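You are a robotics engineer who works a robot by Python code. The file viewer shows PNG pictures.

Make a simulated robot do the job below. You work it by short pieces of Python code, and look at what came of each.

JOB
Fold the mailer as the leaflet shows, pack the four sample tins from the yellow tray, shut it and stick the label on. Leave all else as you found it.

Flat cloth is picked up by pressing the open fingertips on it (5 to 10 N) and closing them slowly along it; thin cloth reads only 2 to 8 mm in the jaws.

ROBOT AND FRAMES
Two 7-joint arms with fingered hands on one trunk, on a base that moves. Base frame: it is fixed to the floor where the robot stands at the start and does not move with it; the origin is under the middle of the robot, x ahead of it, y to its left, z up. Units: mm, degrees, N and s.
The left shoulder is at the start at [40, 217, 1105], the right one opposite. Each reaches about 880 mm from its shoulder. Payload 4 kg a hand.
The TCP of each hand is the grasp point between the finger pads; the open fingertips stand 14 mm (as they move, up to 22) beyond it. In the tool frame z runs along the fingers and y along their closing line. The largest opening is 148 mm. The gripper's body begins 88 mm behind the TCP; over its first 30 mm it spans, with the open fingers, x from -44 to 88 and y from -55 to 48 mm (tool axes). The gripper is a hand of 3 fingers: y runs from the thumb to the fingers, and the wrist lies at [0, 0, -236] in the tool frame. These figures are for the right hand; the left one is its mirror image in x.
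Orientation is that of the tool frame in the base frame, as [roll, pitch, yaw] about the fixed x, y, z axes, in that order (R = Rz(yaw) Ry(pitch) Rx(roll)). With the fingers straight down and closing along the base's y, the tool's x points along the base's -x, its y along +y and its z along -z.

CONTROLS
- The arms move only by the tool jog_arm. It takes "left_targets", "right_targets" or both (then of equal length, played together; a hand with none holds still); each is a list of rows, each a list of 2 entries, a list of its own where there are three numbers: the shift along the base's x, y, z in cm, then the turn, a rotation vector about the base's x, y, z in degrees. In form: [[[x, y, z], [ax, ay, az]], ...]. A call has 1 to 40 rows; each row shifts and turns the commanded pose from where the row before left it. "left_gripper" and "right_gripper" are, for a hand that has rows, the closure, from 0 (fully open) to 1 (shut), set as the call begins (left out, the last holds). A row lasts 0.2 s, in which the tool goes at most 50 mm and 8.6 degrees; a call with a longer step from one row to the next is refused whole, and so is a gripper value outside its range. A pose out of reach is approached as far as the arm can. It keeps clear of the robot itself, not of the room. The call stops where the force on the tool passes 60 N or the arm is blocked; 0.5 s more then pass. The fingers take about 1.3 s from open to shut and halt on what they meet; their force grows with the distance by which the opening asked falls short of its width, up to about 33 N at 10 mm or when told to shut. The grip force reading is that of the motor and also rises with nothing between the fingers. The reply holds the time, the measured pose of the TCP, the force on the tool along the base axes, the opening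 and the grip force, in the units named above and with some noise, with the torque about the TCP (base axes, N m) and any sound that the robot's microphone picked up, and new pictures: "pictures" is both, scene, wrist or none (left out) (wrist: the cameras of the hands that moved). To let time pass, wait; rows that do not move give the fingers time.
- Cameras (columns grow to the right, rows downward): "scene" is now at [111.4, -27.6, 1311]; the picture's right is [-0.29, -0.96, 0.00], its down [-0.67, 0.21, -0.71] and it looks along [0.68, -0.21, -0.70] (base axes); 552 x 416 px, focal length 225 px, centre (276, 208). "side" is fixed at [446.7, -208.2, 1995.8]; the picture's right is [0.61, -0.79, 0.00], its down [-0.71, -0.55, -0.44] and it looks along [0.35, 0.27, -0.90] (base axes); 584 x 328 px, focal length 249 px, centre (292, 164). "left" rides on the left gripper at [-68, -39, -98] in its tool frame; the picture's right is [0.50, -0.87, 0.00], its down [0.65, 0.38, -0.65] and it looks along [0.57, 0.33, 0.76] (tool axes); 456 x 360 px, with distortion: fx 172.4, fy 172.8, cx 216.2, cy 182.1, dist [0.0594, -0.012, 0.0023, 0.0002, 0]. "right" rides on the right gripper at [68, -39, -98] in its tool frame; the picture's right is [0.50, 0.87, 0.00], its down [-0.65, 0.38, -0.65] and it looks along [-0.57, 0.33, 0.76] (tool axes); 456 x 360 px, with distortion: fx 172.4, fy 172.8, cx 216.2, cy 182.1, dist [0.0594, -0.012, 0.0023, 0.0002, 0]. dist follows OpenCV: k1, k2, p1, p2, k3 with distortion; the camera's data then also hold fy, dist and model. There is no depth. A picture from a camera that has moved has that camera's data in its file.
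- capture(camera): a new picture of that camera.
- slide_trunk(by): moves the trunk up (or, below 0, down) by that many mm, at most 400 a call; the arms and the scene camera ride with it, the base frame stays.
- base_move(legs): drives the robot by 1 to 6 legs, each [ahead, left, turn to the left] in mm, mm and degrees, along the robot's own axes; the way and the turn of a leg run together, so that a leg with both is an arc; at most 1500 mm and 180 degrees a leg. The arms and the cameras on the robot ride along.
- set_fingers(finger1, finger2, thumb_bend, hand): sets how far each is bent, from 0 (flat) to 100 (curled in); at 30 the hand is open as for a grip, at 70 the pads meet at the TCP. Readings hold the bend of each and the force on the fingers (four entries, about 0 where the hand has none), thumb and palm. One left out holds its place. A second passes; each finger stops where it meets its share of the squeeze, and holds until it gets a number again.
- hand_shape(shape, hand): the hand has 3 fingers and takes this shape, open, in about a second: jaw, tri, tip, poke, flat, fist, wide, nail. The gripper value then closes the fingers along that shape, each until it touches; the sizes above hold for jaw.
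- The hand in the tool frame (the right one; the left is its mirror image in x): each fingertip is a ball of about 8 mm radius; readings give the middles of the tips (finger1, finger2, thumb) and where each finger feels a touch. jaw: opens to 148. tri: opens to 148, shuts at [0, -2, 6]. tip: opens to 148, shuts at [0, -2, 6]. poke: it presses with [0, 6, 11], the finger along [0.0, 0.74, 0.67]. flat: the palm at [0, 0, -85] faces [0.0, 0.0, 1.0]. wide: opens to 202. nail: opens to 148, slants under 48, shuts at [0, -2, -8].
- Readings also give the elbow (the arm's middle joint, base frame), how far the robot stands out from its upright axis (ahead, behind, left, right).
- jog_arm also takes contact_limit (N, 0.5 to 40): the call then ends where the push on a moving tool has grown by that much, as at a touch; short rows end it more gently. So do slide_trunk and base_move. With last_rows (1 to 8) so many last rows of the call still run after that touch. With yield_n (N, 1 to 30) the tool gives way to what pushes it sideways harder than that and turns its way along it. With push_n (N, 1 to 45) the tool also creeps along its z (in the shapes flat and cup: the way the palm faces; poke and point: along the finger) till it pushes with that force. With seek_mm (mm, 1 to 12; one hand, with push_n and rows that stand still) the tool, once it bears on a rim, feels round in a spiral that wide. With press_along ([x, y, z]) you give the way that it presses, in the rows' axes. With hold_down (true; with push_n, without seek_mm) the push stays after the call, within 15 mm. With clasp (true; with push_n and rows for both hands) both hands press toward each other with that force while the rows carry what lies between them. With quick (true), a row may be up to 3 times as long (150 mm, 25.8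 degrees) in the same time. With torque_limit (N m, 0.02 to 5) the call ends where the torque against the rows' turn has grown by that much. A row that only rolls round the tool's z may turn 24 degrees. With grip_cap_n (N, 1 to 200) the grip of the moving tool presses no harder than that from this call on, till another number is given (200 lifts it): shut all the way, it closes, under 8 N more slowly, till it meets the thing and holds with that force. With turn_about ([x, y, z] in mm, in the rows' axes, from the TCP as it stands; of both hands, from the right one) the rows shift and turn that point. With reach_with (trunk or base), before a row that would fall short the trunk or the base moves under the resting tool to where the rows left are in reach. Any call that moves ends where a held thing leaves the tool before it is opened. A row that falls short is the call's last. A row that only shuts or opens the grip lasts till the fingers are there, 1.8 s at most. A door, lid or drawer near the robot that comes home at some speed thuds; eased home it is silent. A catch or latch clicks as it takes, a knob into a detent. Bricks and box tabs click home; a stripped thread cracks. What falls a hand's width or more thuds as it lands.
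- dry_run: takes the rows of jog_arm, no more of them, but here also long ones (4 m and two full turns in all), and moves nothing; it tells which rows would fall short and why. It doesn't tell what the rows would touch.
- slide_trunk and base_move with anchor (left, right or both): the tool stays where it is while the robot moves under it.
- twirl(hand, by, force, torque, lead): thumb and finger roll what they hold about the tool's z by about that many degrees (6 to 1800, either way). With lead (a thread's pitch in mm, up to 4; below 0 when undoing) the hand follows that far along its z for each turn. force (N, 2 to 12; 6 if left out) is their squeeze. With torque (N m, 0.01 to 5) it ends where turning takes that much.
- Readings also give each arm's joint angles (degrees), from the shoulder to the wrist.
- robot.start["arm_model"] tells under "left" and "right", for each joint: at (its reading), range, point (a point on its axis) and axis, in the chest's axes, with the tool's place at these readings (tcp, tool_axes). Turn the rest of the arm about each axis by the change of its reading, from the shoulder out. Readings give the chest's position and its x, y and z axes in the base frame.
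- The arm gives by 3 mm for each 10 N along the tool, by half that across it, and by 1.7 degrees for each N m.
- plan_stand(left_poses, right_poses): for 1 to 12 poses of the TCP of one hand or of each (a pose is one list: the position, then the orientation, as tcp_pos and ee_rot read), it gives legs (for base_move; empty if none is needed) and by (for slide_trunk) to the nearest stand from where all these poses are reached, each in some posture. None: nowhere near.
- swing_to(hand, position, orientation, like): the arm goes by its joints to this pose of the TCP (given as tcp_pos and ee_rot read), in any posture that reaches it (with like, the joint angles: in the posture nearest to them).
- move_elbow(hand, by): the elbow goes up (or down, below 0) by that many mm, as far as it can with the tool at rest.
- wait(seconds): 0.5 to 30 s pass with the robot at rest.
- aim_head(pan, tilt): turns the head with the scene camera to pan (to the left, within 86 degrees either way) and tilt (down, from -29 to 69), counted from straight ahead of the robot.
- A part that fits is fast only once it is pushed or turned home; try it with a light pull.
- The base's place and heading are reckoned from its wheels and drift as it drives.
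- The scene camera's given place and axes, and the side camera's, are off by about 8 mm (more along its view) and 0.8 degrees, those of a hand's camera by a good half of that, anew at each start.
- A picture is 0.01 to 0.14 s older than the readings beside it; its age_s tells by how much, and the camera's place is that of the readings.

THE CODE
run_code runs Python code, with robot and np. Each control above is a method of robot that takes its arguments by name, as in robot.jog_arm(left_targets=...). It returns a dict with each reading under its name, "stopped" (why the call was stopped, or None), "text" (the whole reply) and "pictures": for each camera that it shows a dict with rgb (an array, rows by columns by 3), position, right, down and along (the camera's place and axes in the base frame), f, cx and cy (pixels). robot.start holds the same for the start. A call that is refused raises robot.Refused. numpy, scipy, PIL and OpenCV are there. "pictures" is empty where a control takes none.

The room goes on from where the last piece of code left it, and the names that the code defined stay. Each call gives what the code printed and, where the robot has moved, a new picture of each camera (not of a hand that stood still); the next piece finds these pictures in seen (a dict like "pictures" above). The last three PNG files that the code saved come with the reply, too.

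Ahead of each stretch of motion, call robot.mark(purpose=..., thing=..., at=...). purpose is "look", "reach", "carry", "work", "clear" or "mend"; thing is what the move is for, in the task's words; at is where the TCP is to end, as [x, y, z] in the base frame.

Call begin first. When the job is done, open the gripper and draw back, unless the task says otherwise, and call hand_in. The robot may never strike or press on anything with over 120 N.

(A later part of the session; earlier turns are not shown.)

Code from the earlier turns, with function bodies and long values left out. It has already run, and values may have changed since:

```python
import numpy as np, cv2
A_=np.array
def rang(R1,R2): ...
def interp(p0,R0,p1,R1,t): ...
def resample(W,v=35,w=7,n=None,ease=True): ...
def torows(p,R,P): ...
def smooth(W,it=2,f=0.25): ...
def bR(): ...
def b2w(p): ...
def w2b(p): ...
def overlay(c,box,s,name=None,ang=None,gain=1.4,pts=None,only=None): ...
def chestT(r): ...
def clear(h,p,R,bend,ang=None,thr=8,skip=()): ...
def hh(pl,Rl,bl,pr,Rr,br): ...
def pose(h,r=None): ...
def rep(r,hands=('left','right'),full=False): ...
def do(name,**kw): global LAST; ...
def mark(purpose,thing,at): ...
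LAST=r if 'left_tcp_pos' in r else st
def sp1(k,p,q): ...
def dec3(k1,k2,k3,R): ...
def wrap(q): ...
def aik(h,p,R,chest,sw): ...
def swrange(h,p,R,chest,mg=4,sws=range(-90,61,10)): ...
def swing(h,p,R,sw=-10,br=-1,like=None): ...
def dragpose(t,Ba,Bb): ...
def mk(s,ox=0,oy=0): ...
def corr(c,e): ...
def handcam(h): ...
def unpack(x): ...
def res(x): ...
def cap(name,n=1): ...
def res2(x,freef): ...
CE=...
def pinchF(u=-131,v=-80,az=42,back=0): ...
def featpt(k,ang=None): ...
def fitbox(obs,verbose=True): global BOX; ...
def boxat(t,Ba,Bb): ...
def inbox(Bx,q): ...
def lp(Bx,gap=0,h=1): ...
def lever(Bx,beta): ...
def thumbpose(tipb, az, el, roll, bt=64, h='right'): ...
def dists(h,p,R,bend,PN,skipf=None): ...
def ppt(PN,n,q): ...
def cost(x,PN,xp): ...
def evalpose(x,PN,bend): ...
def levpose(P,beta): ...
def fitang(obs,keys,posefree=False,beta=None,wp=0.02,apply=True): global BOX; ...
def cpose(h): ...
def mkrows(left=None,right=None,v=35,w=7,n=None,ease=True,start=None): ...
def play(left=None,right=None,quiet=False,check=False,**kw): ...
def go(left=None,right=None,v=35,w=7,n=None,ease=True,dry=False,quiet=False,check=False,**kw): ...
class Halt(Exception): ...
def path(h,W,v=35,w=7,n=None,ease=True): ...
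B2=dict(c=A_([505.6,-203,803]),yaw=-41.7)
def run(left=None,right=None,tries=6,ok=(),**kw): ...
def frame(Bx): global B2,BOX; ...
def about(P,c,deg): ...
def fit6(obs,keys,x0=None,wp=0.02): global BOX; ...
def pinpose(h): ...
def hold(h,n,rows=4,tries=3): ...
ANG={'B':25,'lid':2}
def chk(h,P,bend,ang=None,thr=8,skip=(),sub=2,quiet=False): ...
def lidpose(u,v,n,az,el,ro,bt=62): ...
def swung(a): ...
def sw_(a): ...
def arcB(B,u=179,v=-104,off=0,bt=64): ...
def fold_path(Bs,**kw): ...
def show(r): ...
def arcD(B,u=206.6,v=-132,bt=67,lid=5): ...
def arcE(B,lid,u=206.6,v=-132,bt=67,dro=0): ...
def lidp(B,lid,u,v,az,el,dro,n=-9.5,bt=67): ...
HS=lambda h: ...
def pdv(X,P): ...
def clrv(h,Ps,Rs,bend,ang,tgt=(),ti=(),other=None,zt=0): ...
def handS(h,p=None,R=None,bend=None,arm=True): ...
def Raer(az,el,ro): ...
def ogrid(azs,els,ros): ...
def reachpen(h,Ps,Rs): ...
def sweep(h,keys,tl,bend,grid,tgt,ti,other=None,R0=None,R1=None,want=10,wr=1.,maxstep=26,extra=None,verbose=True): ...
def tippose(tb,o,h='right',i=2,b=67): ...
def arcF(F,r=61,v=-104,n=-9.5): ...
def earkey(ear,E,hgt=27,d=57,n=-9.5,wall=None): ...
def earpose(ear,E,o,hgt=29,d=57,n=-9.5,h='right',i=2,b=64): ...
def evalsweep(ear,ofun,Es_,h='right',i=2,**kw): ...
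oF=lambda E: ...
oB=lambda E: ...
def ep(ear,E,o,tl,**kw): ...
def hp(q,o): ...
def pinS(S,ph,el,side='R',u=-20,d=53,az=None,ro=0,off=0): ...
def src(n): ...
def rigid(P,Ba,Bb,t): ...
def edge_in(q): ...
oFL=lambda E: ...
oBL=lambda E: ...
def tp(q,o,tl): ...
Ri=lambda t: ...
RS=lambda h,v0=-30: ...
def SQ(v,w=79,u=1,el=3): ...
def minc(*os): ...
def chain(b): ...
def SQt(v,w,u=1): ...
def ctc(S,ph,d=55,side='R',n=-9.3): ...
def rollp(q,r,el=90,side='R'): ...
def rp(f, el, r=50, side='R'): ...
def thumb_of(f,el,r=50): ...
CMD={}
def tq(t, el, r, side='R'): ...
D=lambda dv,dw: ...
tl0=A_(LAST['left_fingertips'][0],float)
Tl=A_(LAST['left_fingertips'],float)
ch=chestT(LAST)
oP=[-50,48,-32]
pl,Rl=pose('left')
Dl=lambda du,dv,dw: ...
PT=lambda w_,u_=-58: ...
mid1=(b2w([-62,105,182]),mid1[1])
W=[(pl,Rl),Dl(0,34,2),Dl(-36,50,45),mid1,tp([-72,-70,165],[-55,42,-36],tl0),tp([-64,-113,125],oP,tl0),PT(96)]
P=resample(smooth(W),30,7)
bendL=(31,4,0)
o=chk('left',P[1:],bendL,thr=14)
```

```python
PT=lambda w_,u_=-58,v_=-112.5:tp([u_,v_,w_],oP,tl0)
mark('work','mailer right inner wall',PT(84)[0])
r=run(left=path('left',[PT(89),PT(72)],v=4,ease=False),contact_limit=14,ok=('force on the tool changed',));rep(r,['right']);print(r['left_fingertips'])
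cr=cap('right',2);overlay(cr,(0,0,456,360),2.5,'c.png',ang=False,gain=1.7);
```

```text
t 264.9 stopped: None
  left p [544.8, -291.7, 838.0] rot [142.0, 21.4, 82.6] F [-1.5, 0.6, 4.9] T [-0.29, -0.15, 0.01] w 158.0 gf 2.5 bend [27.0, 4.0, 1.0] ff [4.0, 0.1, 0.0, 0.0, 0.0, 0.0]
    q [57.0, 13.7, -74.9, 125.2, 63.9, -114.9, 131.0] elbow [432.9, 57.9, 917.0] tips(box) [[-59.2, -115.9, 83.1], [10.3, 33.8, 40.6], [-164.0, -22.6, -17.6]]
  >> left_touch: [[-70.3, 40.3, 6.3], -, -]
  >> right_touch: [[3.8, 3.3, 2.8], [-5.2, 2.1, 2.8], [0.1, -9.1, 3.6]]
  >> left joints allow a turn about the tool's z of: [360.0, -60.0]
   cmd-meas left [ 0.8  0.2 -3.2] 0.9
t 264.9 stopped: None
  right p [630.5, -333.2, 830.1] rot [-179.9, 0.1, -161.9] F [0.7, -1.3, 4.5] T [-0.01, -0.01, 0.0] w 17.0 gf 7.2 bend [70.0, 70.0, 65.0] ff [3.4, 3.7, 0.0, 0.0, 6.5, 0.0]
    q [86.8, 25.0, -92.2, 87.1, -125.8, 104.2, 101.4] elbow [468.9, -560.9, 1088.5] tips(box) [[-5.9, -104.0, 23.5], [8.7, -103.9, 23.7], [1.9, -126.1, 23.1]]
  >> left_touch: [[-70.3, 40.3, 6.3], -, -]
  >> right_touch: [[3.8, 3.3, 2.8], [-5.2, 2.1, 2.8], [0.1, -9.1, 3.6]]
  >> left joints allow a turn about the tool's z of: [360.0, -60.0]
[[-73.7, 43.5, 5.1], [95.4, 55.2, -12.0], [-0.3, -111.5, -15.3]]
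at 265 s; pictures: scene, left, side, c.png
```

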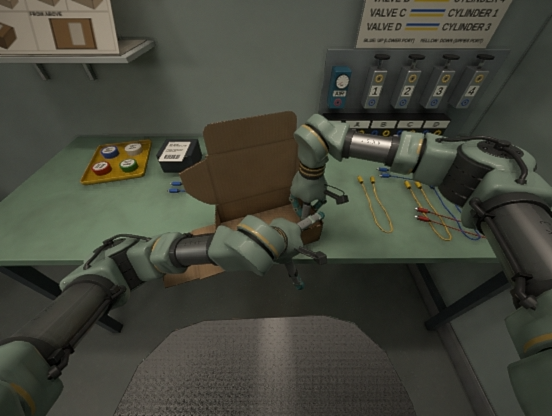

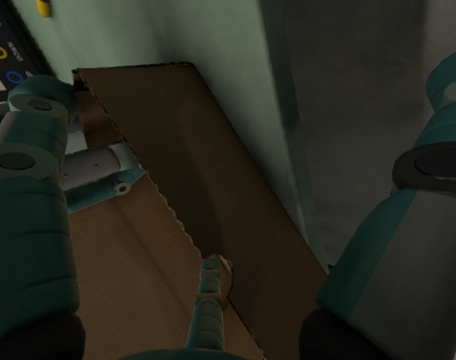

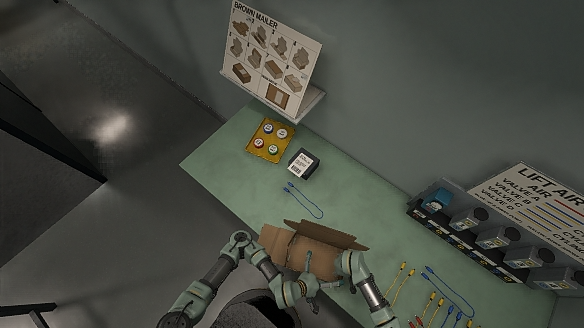

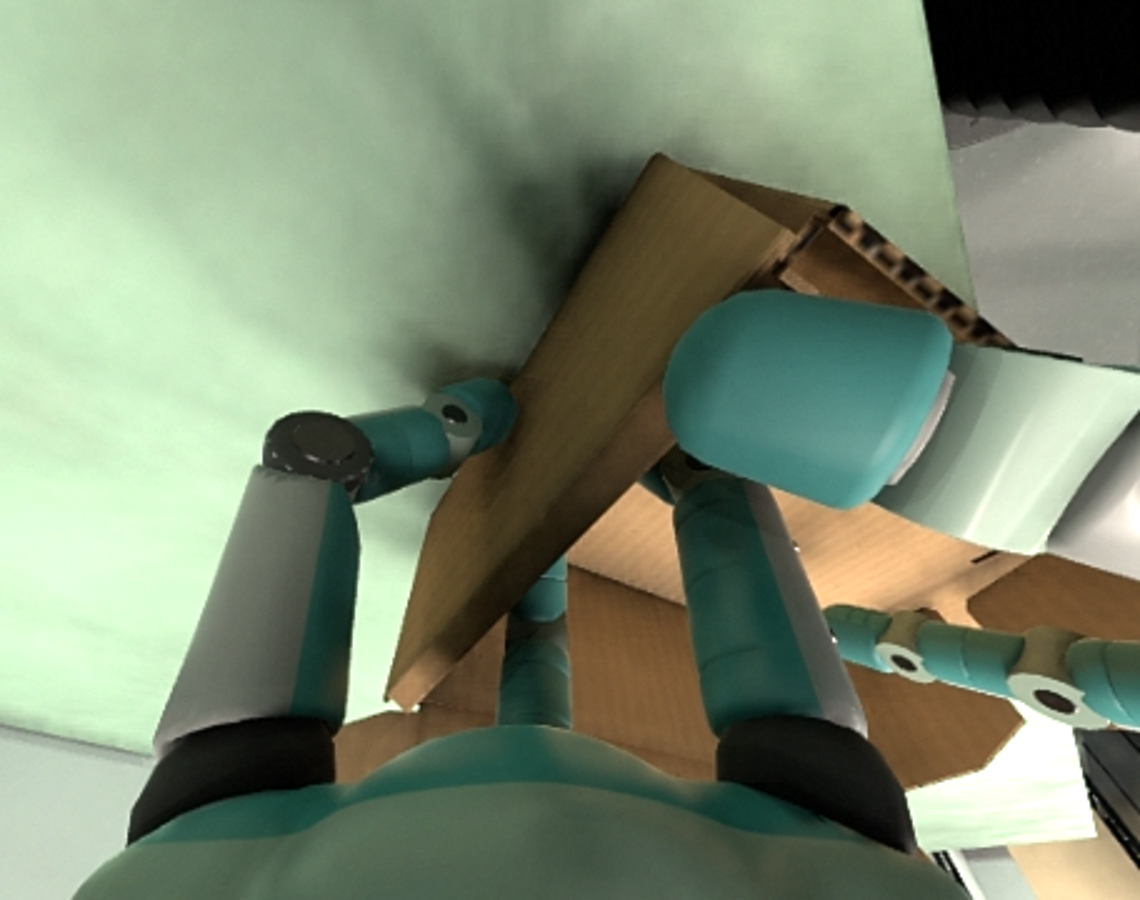

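```python
pc,Rc=cpose('left')
Dl=lambda du,dv,dw:(pc+bR()@A_([du,dv,dw]),Rc)
print(clear('left',*Dl(-1.5,7,-16),(18,4,0),thr=10))
P=resample([Dl(0,0,0),Dl(-0.5,4,-3),Dl(-1.5,7.5,-16)],3.5,7,ease=False)
r=run(left=P+[P[-1]],contact_limit=12,ok=('force on the tool changed',));rep(r,['right']);print(r['left_fingertips'])
cr=cap('right',2);overlay(cr,(0,0,456,360),2.5,'c.png',ang=False,gain=1.7);
```

```text
{'F:f0.1': 2.9, 'F:f0.2': 2.3, 'F:tip0': 8.8, 'F:f1.0': -3.5, 'F:palm': 0.3, 'FR:f0.2': -1.3, 'FR:tip0': -5.9, 'SR:f0.2': 1.0, 'SR:tip0': -3.4, 'IR:f0.2': -6.3, 'IR:tip0': -7.3}
t 266.9 stopped: None
  left p [540.9, -286.1, 824.6] rot [141.4, 22.1, 82.6] F [1.3, -1.1, 10.2] T [-0.6, -0.21, 0.03] w 167.5 gf 5.3 bend [17.0, 4.0, 1.0] ff [10.2, 0.2, 0.0, 0.0, 0.0, 0.1]
    q [54.7, 15.2, -75.5, 125.9, 59.8, -112.3, 129.4] elbow [423.5, 65.2, 907.4] tips(box) [[-61.1, -113.5, 83.1], [8.0, 40.7, 26.3], [-165.9, -17.2, -31.7]]
  >> left_touch: [[-80.3, 47.8, 2.0], -, -]
  >> right_touch: [[4.5, 2.4, 2.3], [-4.6, 2.3, 3.3], [-0.2, -9.0, 4.6]]
  >> left joints allow a turn about the tool's z of: [360.0, -70.0]
   cmd-meas left [ 1.   1.3 -5.8] 1.8
t 266.9 stopped: None
  right p [630.5, -333.0, 829.9] rot [-179.9, 0.1, -161.9] F [0.8, -1.2, 3.2] T [-0.04, -0.03, 0.02] w 17.1 gf 6.9 bend [71.0, 70.0, 65.0] ff [4.5, 3.3, 0.1, 0.0, 7.0, 0.1]
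    q [86.8, 25.0, -92.2, 87.0, -125.8, 104.2, 101.4] elbow [468.9, -560.9, 1088.5] tips(box) [[-5.5, -104.9, 23.4], [8.8, -103.7, 23.5], [1.9, -125.9, 22.9]]
  >> left_touch: [[-80.3, 47.8, 2.0], -, -]
  >> right_touch: [[4.5, 2.4, 2.3], [-4.6, 2.3, 3.3], [-0.2, -9.0, 4.6]]
  >> left joints allow a turn about the tool's z of: [360.0, -70.0]
[[-82.5, 51.2, -1.2], [95.4, 55.2, -12.0], [-0.3, -111.5, -15.3]]
at 267 s; pictures: scene, left, side, c.png
```

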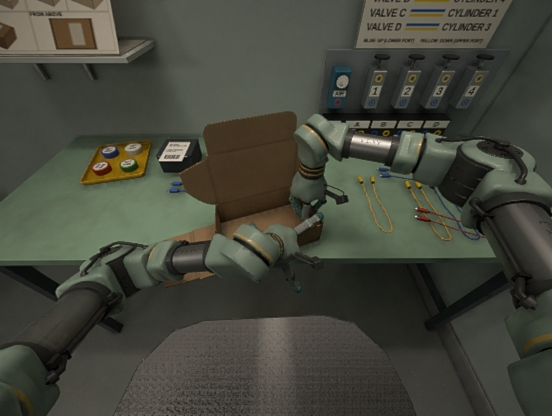

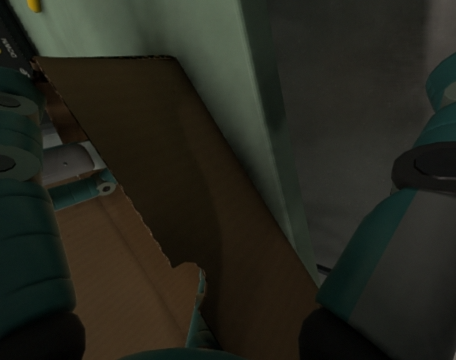

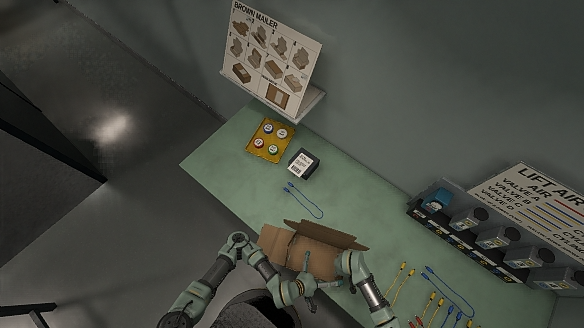

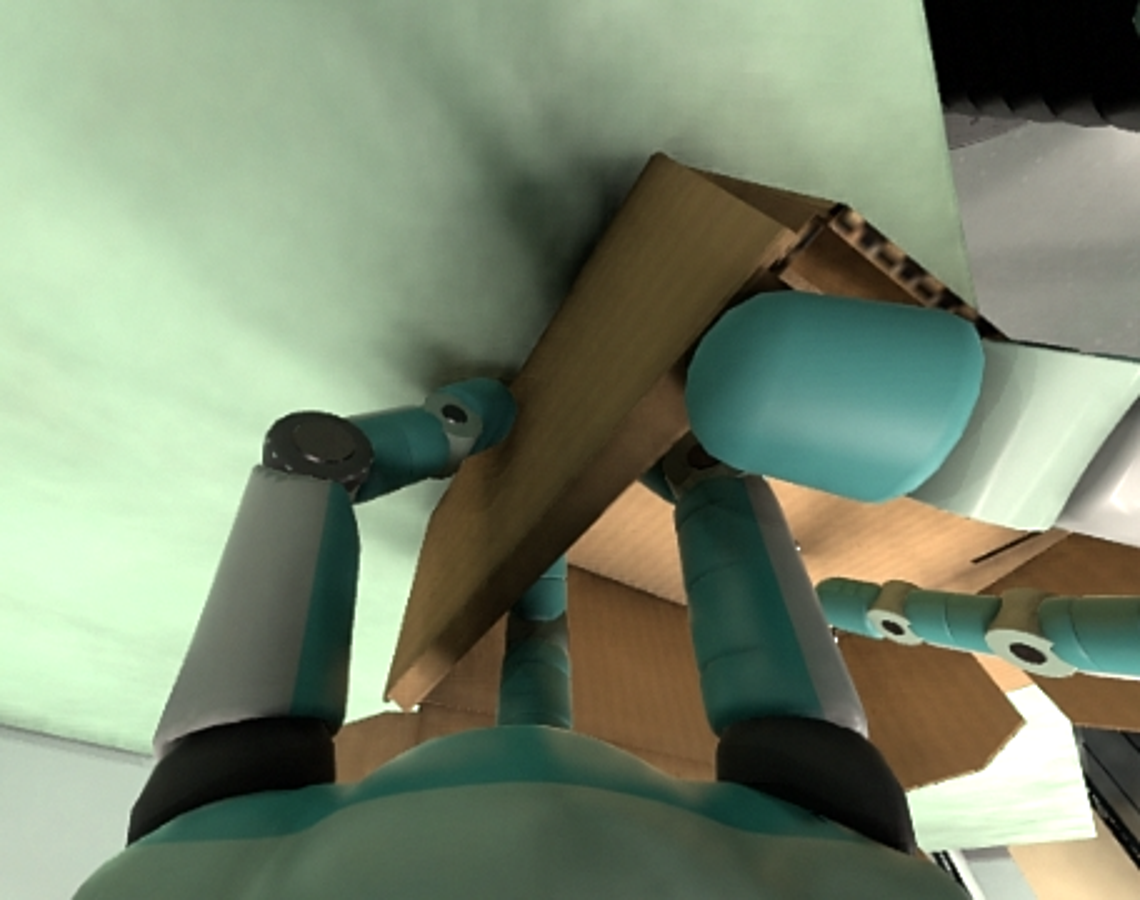

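```python
SND=[]
def cap(name,n=1):
    L=[]
    for i in range(n):
        r=robot.capture(camera=name)
        for l in r['text'].split('\n'):
            if any(w in l.lower() for w in ('sound','click','thud','heard','microph')): print('!!',l);SND.append(l)
        c=r['pictures'][name]; L.append(np.asarray(c['rgb']).astype(np.float32))
    c=dict(c); c['rgb']=np.mean(L,0)
    return corr(c,CE[name])
print(robot.capture(camera='right')['text'][:400])
pc,Rc=cpose('right')
D=lambda dv,dw:(pc+bR()@A_([0,dv,dw]),Rc)
mark('work','mailer right inner wall',D(0,-7)[0])
r=run(right=[D(0,0),D(0,-2),D(0,-5),D(0,-7),D(0,-7),D(0,-7)],right_gripper=1.0,grip_cap_n=16);rep(r,['left']);print(r['right_fingertips'])
cr=cap('right',4);overlay(cr,(130,200,250,300),10,'c.png',gain=1.8,ang=False);
```

```text
taken
t 268.2 stopped: None
  right p [630.4, -332.0, 828.8] rot [-179.8, 0.3, -162.1] F [0.2, -2.3, 13.7] T [-0.12, -0.05, -0.02] w 17.6 gf 15.8 bend [71.0, 71.0, 65.0] ff [16.1, 13.1, 0.0, 0.0, 19.1, 0.0]
    q [86.5, 25.0, -92.3, 86.9, -126.0, 103.9, 101.5] elbow [469.0, -562.0, 1088.7] tips(box) [[-4.5, -104.1, 24.4], [7.6, -103.8, 23.7], [1.3, -123.9, 21.9]]
  >> left_mean force: [1.43, -1.1, 9.69]
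  >> left_touch: [[-80.0, 48.5, 2.1], -, -]
  >> right_mean force: [0.92, -2.34, 13.63]
  >> right_touch: [[2.6, 2.0, 2.8], [-3.4, 2.9, 1.5], [-0.2, -8.7, 3.8]]
  >> right joints allow a turn about the tool's z of: [90.0, -280.0]
   cmd-meas right [-1.9 -0.  -7.3] 0.4
t 268.2 stopped: None
  left p [540.4, -286.0, 824.5] rot [141.5, 22.1, 82.5] F [2.0, -0.9, 9.8] T [-0.61, -0.2, 0.04] w 167.6 gf 4.6 bend [17.0, 4.0, 1.0] ff [9.9, 0.4, 0.0, 0.1, 0.0, 0.0]
    q [54.7, 15.2, -75.5, 125.7, 59.9, -112.2, 129.3] elbow [423.5, 65.2, 907.4] tips(box) [[-61.7, -113.3, 82.9], [7.8, 40.7, 26.1], [-166.4, -16.7, -31.6]]
  >> left_mean force: [1.43, -1.1, 9.69]
  >> left_touch: [[-80.0, 48.5, 2.1], -, -]
  >> right_mean force: [0.92, -2.34, 13.63]
  >> right_touch: [[2.6, 2.0, 2.8], [-3.4, 2.9, 1.5], [-0.2, -8.7, 3.8]]
  >> right joints allow a turn about the tool's z of: [90.0, -280.0]
[[6.3, 6.0, 1.3], [-5.8, 6.3, 2.1], [0.5, -13.8, 3.9]]
at 268 s; pictures: scene, side, c.png
```

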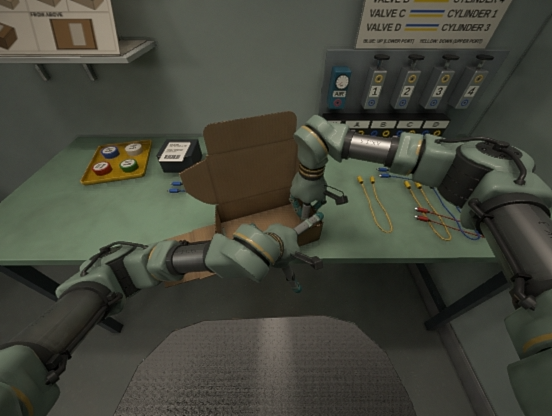

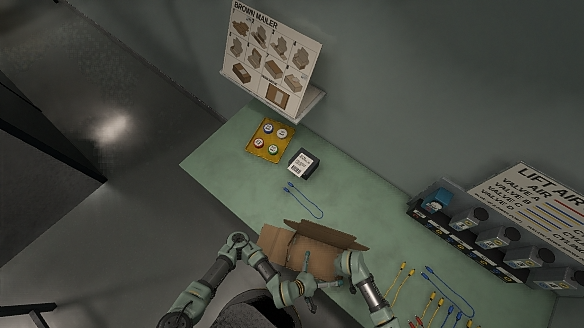

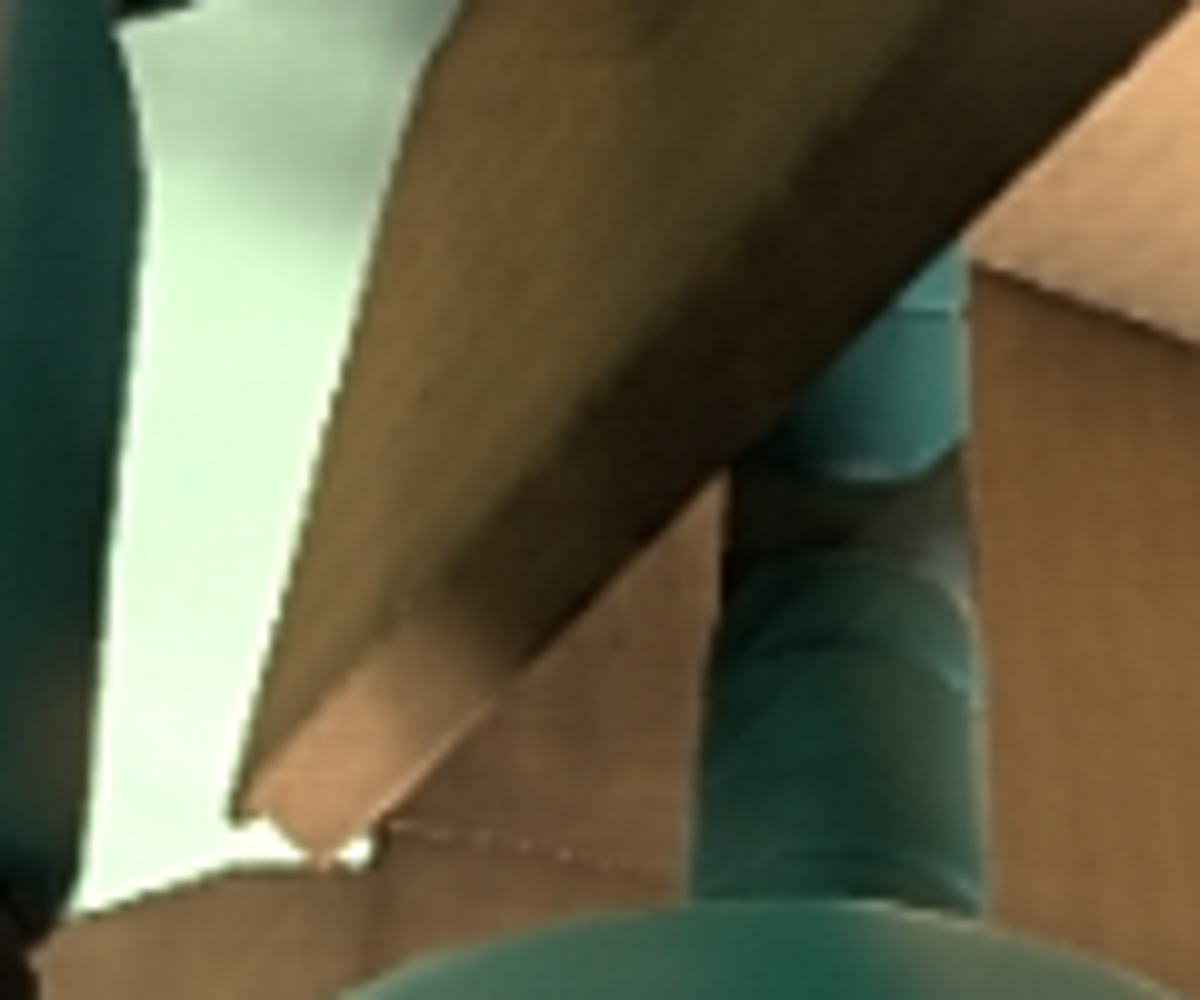

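```python
r=do('set_fingers',finger1=48,hand='left');rep(r);print(r['left_fingertips'])
cr=cap('right',4);overlay(cr,(130,200,250,300),8,'b.png',gain=1.8,ang=False);overlay(cr,(0,0,456,360),2.5,'c.png',ang=False,gain=1.7);
```

```text
t 269.5 stopped: None
  left p [543.1, -286.2, 824.4] rot [141.8, 21.6, 82.7] F [1.5, 0.4, 7.8] T [-0.39, -0.07, -0.01] w 168.9 gf 4.3 bend [16.0, 5.0, 1.0] ff [7.3, 1.5, 0.2, 0.0, 0.0, 0.0]
    q [54.8, 15.1, -75.6, 125.5, 60.4, -112.4, 129.3] elbow [424.1, 63.1, 908.6] tips(box) [[-59.2, -116.0, 84.4], [10.0, 38.4, 24.8], [-163.9, -17.3, -31.4]]
  right p [630.5, -331.8, 828.7] rot [-179.8, 0.3, -162.1] F [0.5, -3.1, 14.6] T [-0.14, -0.01, -0.01] w 17.7 gf 16.1 bend [71.0, 71.0, 65.0] ff [16.5, 0.0, 0.0, 0.0, 19.8, 0.1]
    q [86.5, 24.9, -92.3, 86.8, -126.0, 104.0, 101.6] elbow [470.2, -557.3, 1086.5] tips(box) [[-4.3, -103.9, 24.3], [7.4, -103.4, 23.3], [1.5, -123.7, 21.8]]
  >> left_mean force: [1.76, -0.67, 8.9]
  >> left_touch: [[-81.4, 48.6, 1.2], [38.3, 12.9, -80.7], -]
  >> right_mean force: [0.66, -2.82, 14.46]
  >> right_touch: [[4.2, 2.6, 3.1], -, [-0.7, -9.0, 3.9]]
[[-84.3, 52.5, -2.4], [94.9, 54.1, -9.9], [-0.3, -111.5, -15.3]]
at 270 s; pictures: scene, side, b.png, c.png
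```

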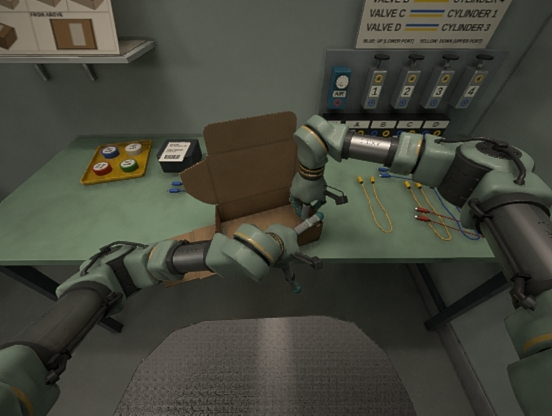

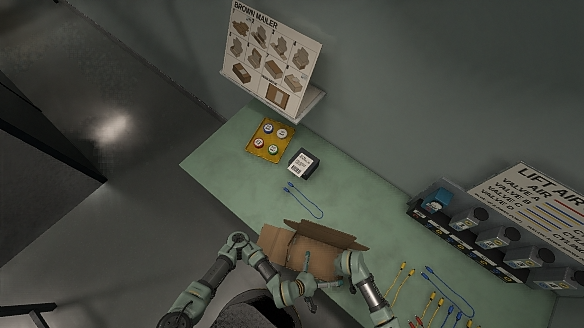

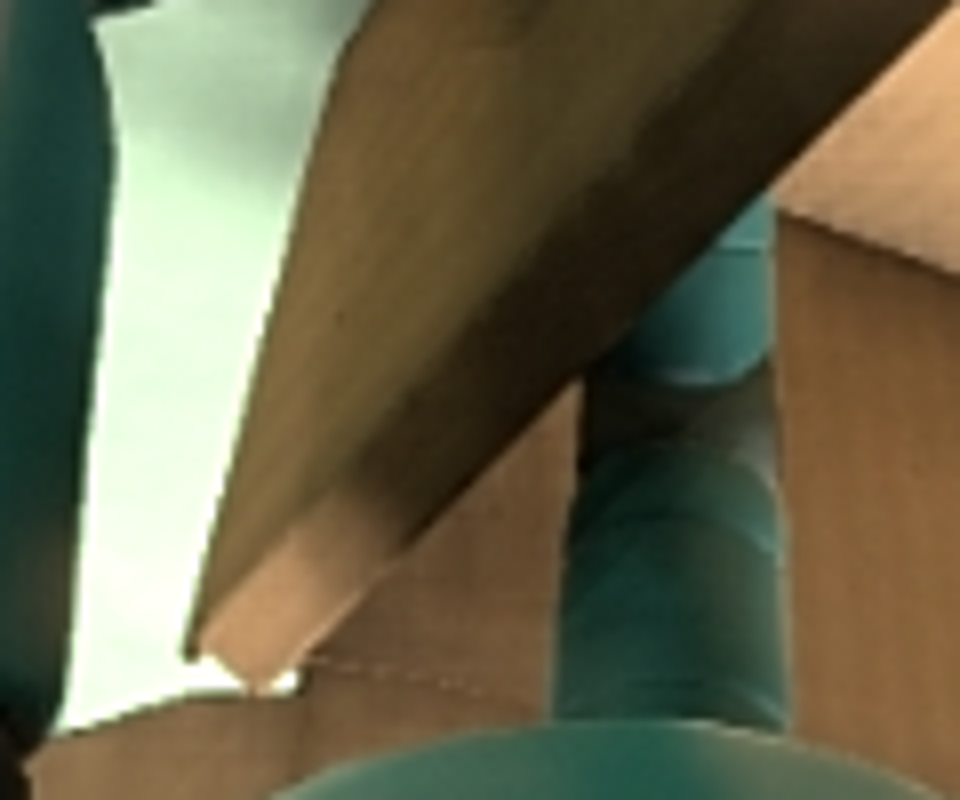

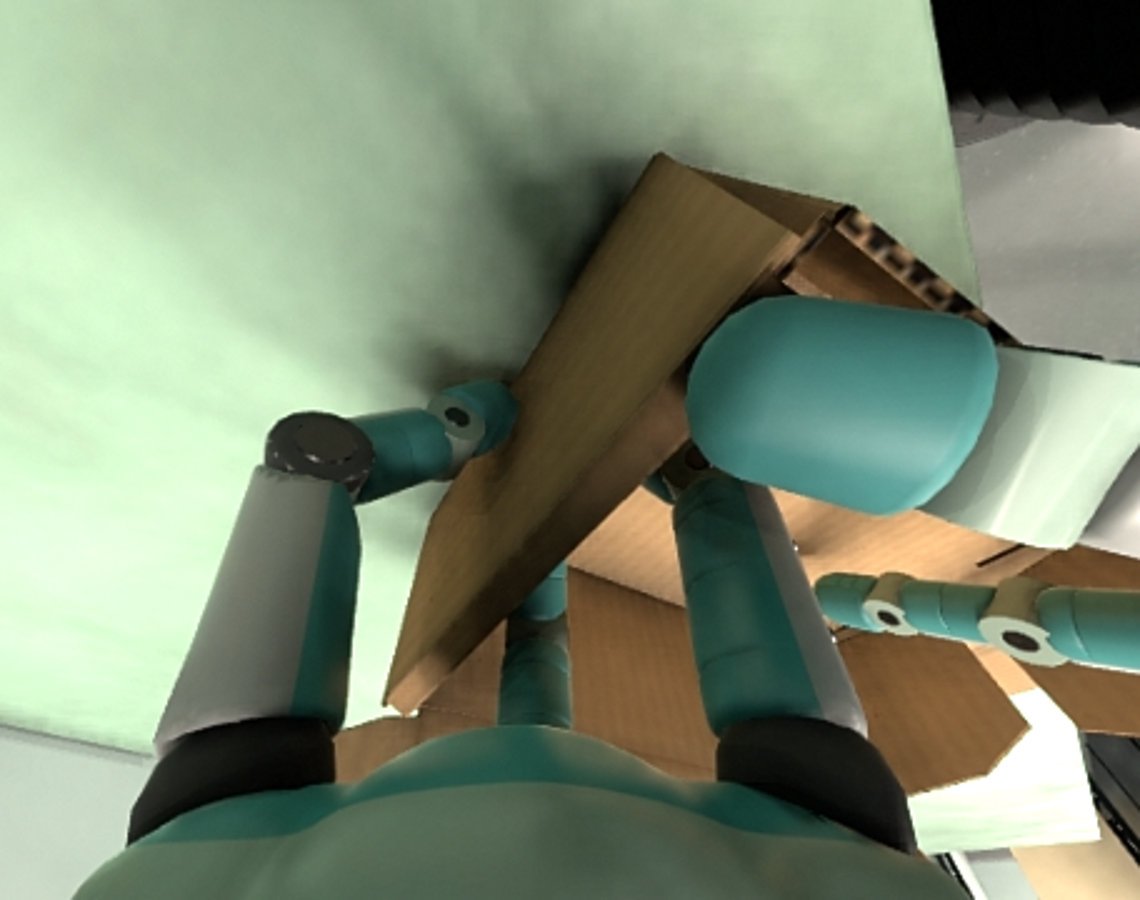

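```python
pc,Rc=cpose('right')
r=run(right=[D(0,6),D(0,7),D(0,7),D(0,7),D(0,7),D(0,7),D(0,7)],right_gripper=1.0,grip_cap_n=3);rep(r,['left']);print(r['right_fingertips'])
cr=cap('right',4);overlay(cr,(130,200,250,300),8,'b.png',gain=1.8,ang=False);overlay(cr,(0,0,456,360),2.5,'c.png',ang=False,gain=1.7);
```

```text
t 271.2 stopped: None
  right p [630.3, -332.3, 828.5] rot [-180.0, 0.0, -162.0] F [1.5, -0.1, 2.7] T [-0.02, 0.0, -0.03] w 15.4 gf 3.3 bend [70.0, 69.0, 65.0] ff [2.5, 0.5, 0.0, 0.0, 2.7, 0.1]
    q [86.7, 25.0, -92.2, 87.0, -125.7, 104.2, 101.4] elbow [471.1, -564.7, 1087.8] tips(box) [[-6.6, -104.4, 23.3], [9.7, -104.1, 21.1], [1.4, -126.0, 21.2]]
  >> left_mean force: [0.87, -0.49, 8.27]
  >> left_touch: [[-81.5, 49.7, 0.6], [36.6, 12.8, -81.3], -]
  >> right_mean force: [1.43, 0.26, 3.4]
  >> right_touch: [[8.5, 0.0, 4.3], [-6.9, -0.3, 3.5], [-0.5, -8.8, 5.0]]
  >> right joints allow a turn about the tool's z of: [90.0, -280.0]
   cmd-meas right [-1.8  0.3  0. ] 0.0
t 271.2 stopped: None
  left p [543.2, -286.0, 824.2] rot [141.8, 21.6, 82.7] F [0.8, -0.7, 7.8] T [-0.4, -0.14, 0.01] w 169.0 gf 4.1 bend [15.0, 5.0, 1.0] ff [7.3, 0.9, 0.1, 0.0, 0.1, 0.0]
    q [54.8, 15.1, -75.6, 125.7, 60.4, -112.7, 129.5] elbow [426.1, 63.3, 905.7] tips(box) [[-59.0, -115.8, 84.2], [9.7, 39.0, 23.5], [-163.8, -17.2, -31.6]]
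  >> left_mean force: [0.87, -0.49, 8.27]
  >> left_touch: [[-81.5, 49.7, 0.6], [36.6, 12.8, -81.3], -]
  >> right_mean force: [1.43, 0.26, 3.4]
  >> right_touch: [[8.5, 0.0, 4.3], [-6.9, -0.3, 3.5], [-0.5, -8.8, 5.0]]
  >> right joints allow a turn about the tool's z of: [90.0, -280.0]
[[8.2, 5.9, 2.2], [-8.1, 6.2, 4.4], [0.2, -15.7, 4.3]]
at 271 s; pictures: scene, side, b.png, c.png
```

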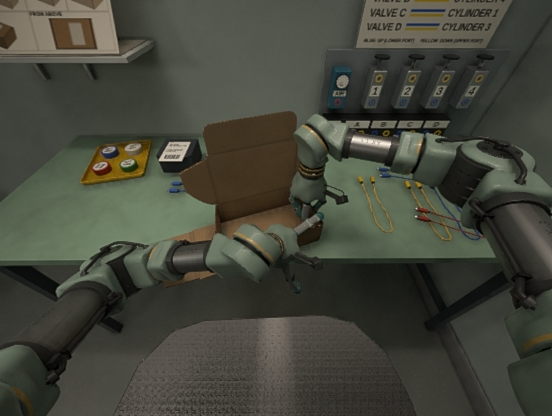

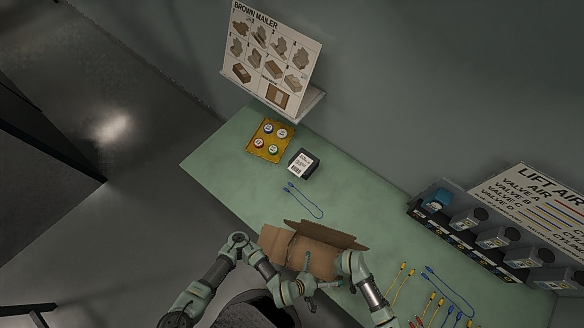

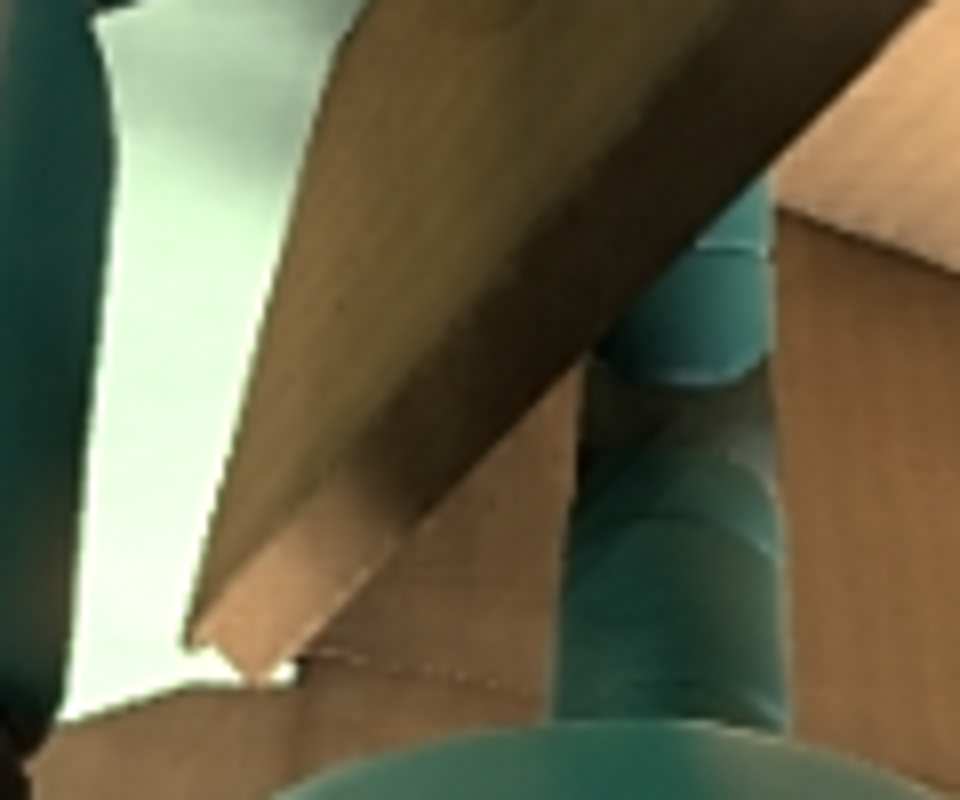

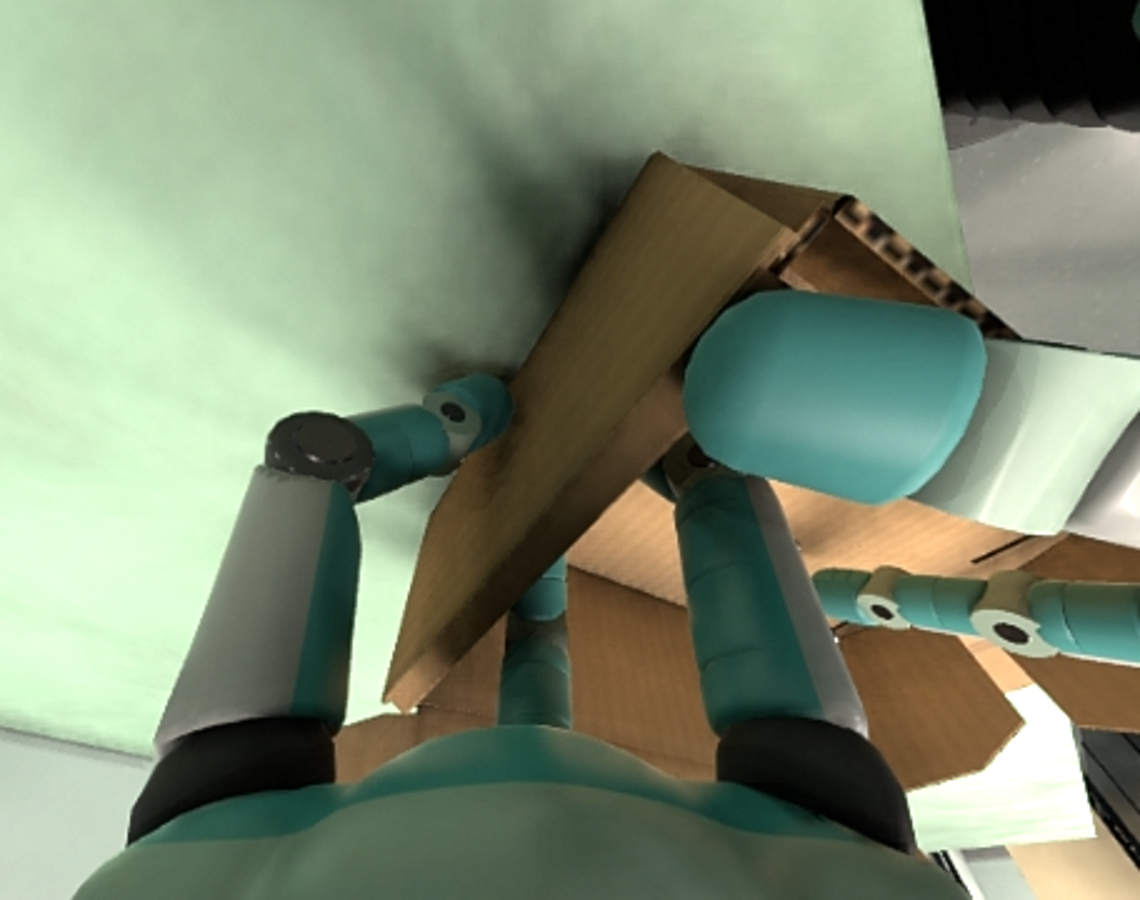

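```python
ANG['F']=86
frame(dict(c=B2['c']+bR()@A_([0,1.5,0]),yaw=B2['yaw']))
tl1=A_([95.4,55.2,-12.0]);bendL=(15,4,1);ch=chestT(LAST)
Tl=A_([[-84,52,-2],tl1,[-0.3,-111.5,-15.3]])
for o in ([-90,30,-30],[-85,35,-30],[-75,35,-30],[-95,40,-30]):
    p,R=tp([-59,-113,84],o,tl1)
    c,am,N=clrv('left',p[None],R[None],bendL,ANG,('IR','SR','FR'),(1,),None)
    print(o,'tips',w2b(p+Tl@R.T).round().tolist(),'box',round(c[0]),N[am[0]],'hh',hh(p,R,bendL,*pose('right'),(71,71,63)),'wrist',(p-236*R[:,2]).round(),round(rang(R,pose('left')[1])))
    print('    ',swrange('left',p,R,ch))
oP=[-90,35,-30]
PT=lambda w_,u_=-59,v_=-112.5:tp([u_,v_,w_],oP,tl1)
pl,Rl=pose('left');CMD['left']=(pl,Rl)
W=[(pl,Rl),(pl+[0,0,22],Rl),tp([-8,28,100],[-58,44,-32],tl1),tp([-52,-40,112],[-78,38,-31],tl1),tp([-64,-105,112],oP,tl1),PT(92)]
P=resample(smooth(W),26,7)
o=chk('left',P[1:],bendL,thr=14);print(len(P),[hh(*a,bendL,*pose('right'),(71,71,63))[0] for a in P])
print(robot.dry_run(left_targets=torows(pl,Rl,P+[PT(65)]))['text'])
```

```text
[-90, 30, -30] tips [[-216.0, -165.0, 154.0], [-59.0, -113.0, 84.0], [-225.0, -62.0, 2.0]] box 10 f1.2 hh (18, 'tip1', 'f0.0') wrist [ 408. -202.  999.] 45
     + 5555555555555##3  - ##############73 [112, -3, -137, 125, 148, 50, -28] [63, 16, -83, 125, 49, -63, 88]
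[-85, 35, -30] tips [[-210.0, -185.0, 149.0], [-59.0, -113.0, 84.0], [-230.0, -70.0, 7.0]] box 10 f1.2 hh (18, 'tip1', 'f0.0') wrist [ 400. -226. 1015.] 38
     + 555555555555555#  - ##############77 [119, -12, -140, 124, 155, 51, -19] [65, 11, -83, 124, 54, -75, 97]
[-75, 35, -30] tips [[-196.0, -210.0, 149.0], [-59.0, -113.0, 84.0], [-235.0, -100.0, 7.0]] box 10 f1.2 hh (18, 'tip1', 'f0.0') wrist [ 381. -258. 1015.] 29
     + #775555555555555  - ##############77 [19, -19, -42, 123, 150, 116, 165] [66, 5, -85, 123, 50, -87, 113]
[-95, 40, -30] tips [[-221.0, -163.0, 144.0], [-59.0, -113.0, 84.0], [-219.0, -34.0, 12.0]] box 11 f1.2 hh (17, 'tip1', 'f0.0') wrist [ 427. -210. 1031.] 47
     + 55575#######555#  - ###############7 [82, 15, -97, 123, -149, 54, -118] [67, 14, -80, 123, 69, -71, 80]
  chk left 9 {'IR:tip1': (7.3, 8.0), 'SR:tip1': (8.4, 8.0), 'FR:tip1': (9.2, 8.0), 'IR:f1.2': (10.0, 8.0), 'SR:f1.2': (12.3, 8.0), 'FR:f1.2': (12.7, 8.0)}
10 [20, 13, 17, 36, 60, 50, 31, 15, 18, 17]
every row is in reach
left fingertips at the last pose, as now bent (base frame): [[438.0, -455.0, 928.0], [569.0, -352.0, 862.0], [395.0, -347.0, 785.0]]
at 271 s; pictures: scene, side
```

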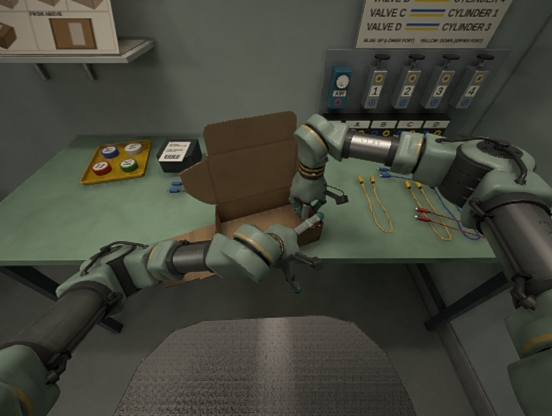

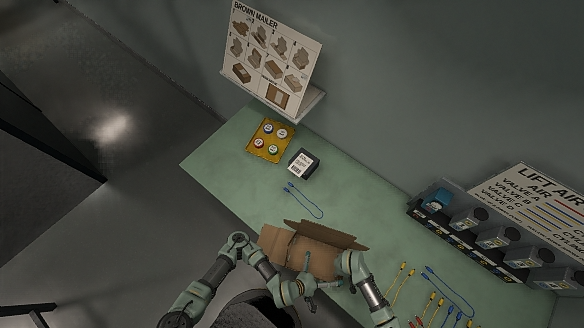

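```python
oP=[-90,38,-30]
mark('work','mailer right inner wall',PT(84)[0])
r=do('set_fingers',finger1=15,hand='left');print(r['left_finger forces'],r['left_bend'],[l for l in r['text'].split('\n') if 'click' in l.lower()])
pl,Rl=pose('left');CMD['left']=(pl,Rl)
W=[(pl,Rl),(pl+bR()@[-8,5,22],Rl),tp([-14,32,100],[-58,44,-32],tl1),tp([-54,-38,112],[-80,40,-31],tl1),tp([-64,-103,112],oP,tl1),PT(94)]
P=resample(smooth(W),26,7)
o=chk('left',P[1:],bendL,thr=12);print([hh(*a,bendL,*pose('right'),(71,71,63))[0] for a in P])
r=run(left=P,check=True);print(r['left_fingertips'])
cr=cap('right',2);overlay(cr,(0,0,456,360),2.5,'c.png',only=('base','F','B','SR','IR'),gain=1.7);
```

```text
[4.6, 1.5, 0.0, 0.1, 0.0, 0.0] [13.0, 0.0, 1.0] []
  chk left 9 {'IR:tip1': (9.2, 8.0), 'SR:tip1': (10.2, 8.0), 'FR:tip1': (11.1, 8.0)}
[24, 20, 24, 42, 64, 56, 35, 17, 17, 17]
t 273.6 stopped: stopped in row 3 (left hand): the held thing left the tool; the commanded pose is now the measured one
  left p [536.8, -284.3, 831.6] rot [142.4, 21.0, 82.5] F [-1.1, 0.2, 1.6] T [-0.13, -0.08, -0.08] w 162.0 gf 0.4 bend [19.0, 4.0, 1.0] ff [1.4, 0.1, 0.0, 0.1, 0.0, 0.0]
    q [55.7, 14.6, -74.9, 127.1, 64.0, -116.1, 131.2] elbow [432.2, 62.8, 914.5] tips(box) [[-70.6, -113.9, 84.5], [6.1, 41.8, 35.2], [-168.3, -13.9, -23.7]]
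  >> left_touch: [[-82.3, 40.8, 5.2], -, -]
  >> right_touch: [[7.9, 0.2, 3.9], [-8.2, -0.4, 5.8], [-0.4, -9.2, 4.3]]
  >> left joints allow a turn about the tool's z of: [360.0, -60.0]
  >> stopped in row 3 (left hand): the held thing left the tool; the commanded pose is now the measured one
t 276.1 stopped: None
  left p [470.4, -393.6, 889.7] rot [132.2, 23.0, 37.3] F [0.4, -1.1, -0.1] T [-0.01, 0.01, 0.0] w 161.5 gf 0.0 bend [20.0, 4.0, 1.0] ff [0.0, 0.0, 0.0, 0.0, 0.0, 0.1]
    q [56.5, 9.8, -69.7, 124.4, 67.5, -86.0, 83.0] elbow [436.0, 31.9, 916.2] tips(box) [[-220.2, -169.8, 148.6], [-58.3, -112.1, 95.0], [-225.5, -50.0, 18.8]]
  >> right_touch: [[8.2, 0.2, 4.2], [-7.1, 0.2, 3.8], [0.3, -9.6, 5.0]]
  >> left joints allow a turn about the tool's z of: [360.0, -100.0]
   cmd-meas left [ 0.5 -1.  -0.2] 0.4
[[-83.2, 43.4, 0.4], [95.9, 56.0, -12.3], [-0.6, -112.2, -13.5]]
at 276 s; pictures: scene, left, side, c.png
```

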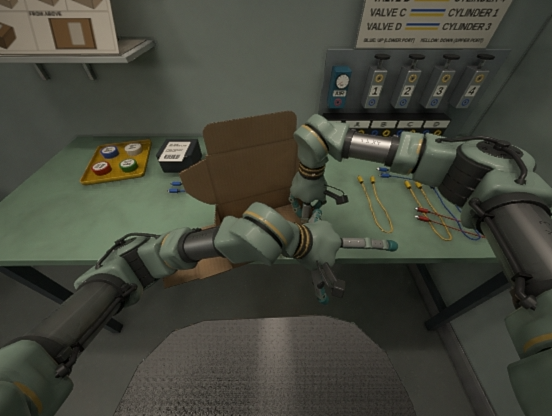

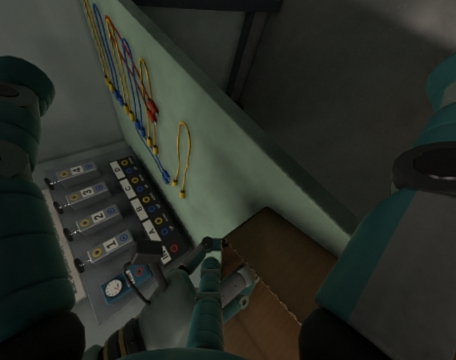

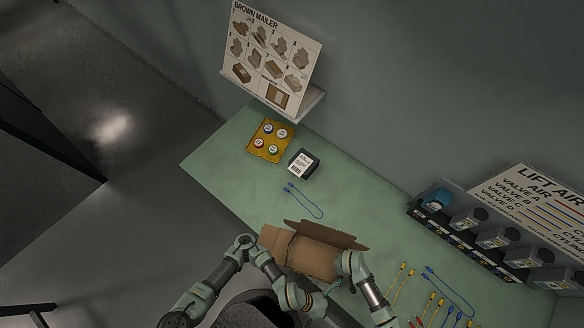

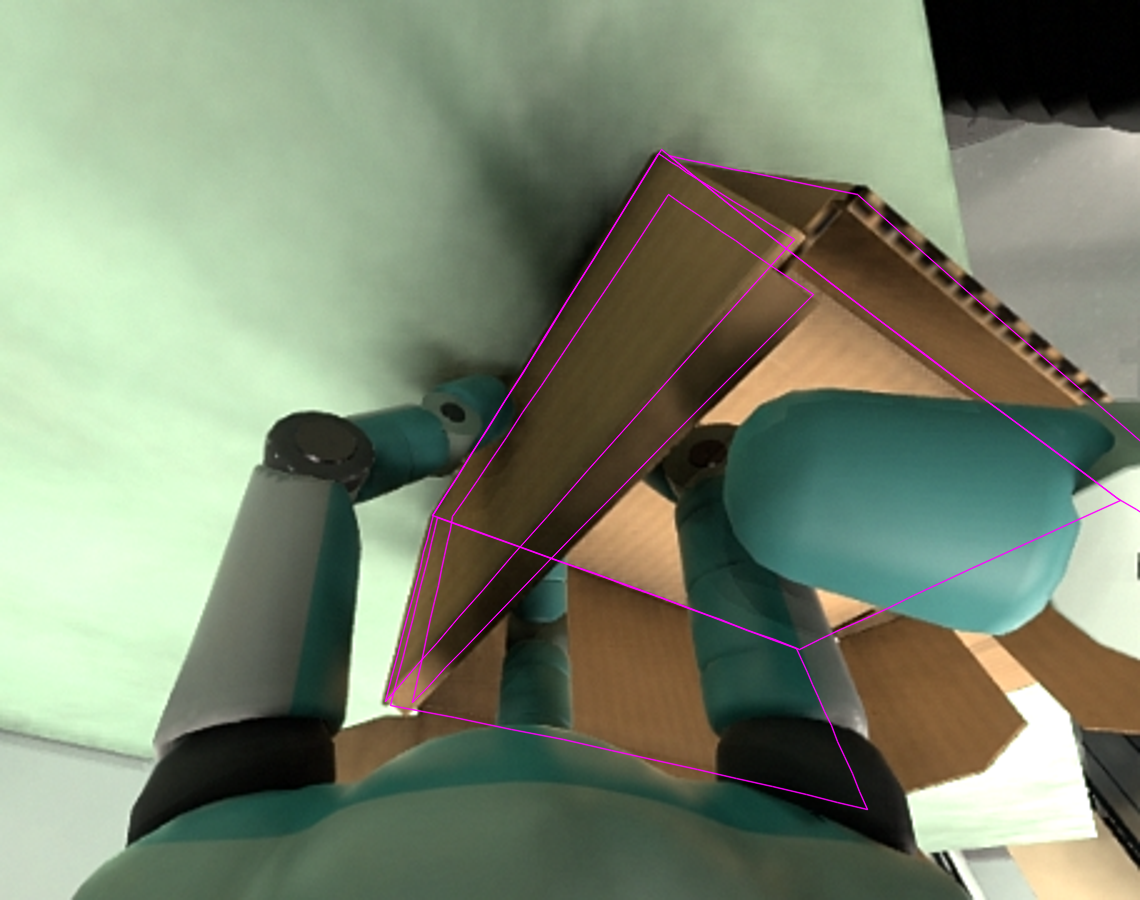

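```python
r=run(left=path('left',[PT(88),PT(64)],v=3,ease=False),contact_limit=22,ok=('force on the tool changed',));rep(r,['right']);print(r['left_fingertips'])
cr=cap('right',4);overlay(cr,(130,200,250,300),8,'b.png',gain=1.8,ang=False);overlay(cr,(0,0,456,360),2.5,'c.png',ang=False,gain=1.7);
```

```text
t 278.7 stopped: None
  left p [470.1, -394.4, 860.0] rot [132.3, 23.0, 37.8] F [0.6, 1.1, -0.1] T [0.0, -0.01, 0.07] w 161.5 gf 0.4 bend [20.0, 10.0, 1.0] ff [0.0, 0.5, 0.1, 0.1, 0.0, 0.1]
    q [52.3, 10.7, -70.9, 122.9, 62.9, -82.9, 79.3] elbow [418.8, 37.0, 894.3] tips(box) [[-220.3, -171.0, 118.8], [-64.6, -118.5, 68.3], [-226.6, -51.0, -10.8]]
  >> left_touch: [-, [88.6, 64.6, -4.4], -]
  >> right_touch: [[7.0, -1.5, 3.9], [-10.0, 1.0, 5.1], [1.3, -10.4, 5.5]]
  >> left joints allow a turn about the tool's z of: [360.0, -100.0]
   cmd-meas left [ 0.8 -0.2 -0.5] 0.3
t 278.7 stopped: None
  right p [630.1, -332.6, 828.4] rot [179.9, -0.1, -162.0] F [-0.2, -0.7, 0.2] T [-0.02, 0.0, 0.04] w 15.6 gf 3.0 bend [70.0, 69.0, 65.0] ff [0.6, 1.7, 0.1, 0.0, 3.1, 0.1]
    q [86.8, 25.0, -92.2, 87.2, -125.7, 104.3, 101.5] elbow [471.1, -564.7, 1087.8] tips(box) [[-6.6, -107.4, 22.1], [10.5, -104.4, 20.4], [1.1, -127.8, 21.1]]
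  >> left_touch: [-, [88.6, 64.6, -4.4], -]
  >> right_touch: [[7.0, -1.5, 3.9], [-10.0, 1.0, 5.1], [1.3, -10.4, 5.5]]
  >> left joints allow a turn about the tool's z of: [360.0, -100.0]
[[-83.2, 43.4, 0.4], [87.7, 58.8, -9.0], [-0.6, -112.2, -13.5]]
at 279 s; pictures: scene, left, side, b.png, c.png
```

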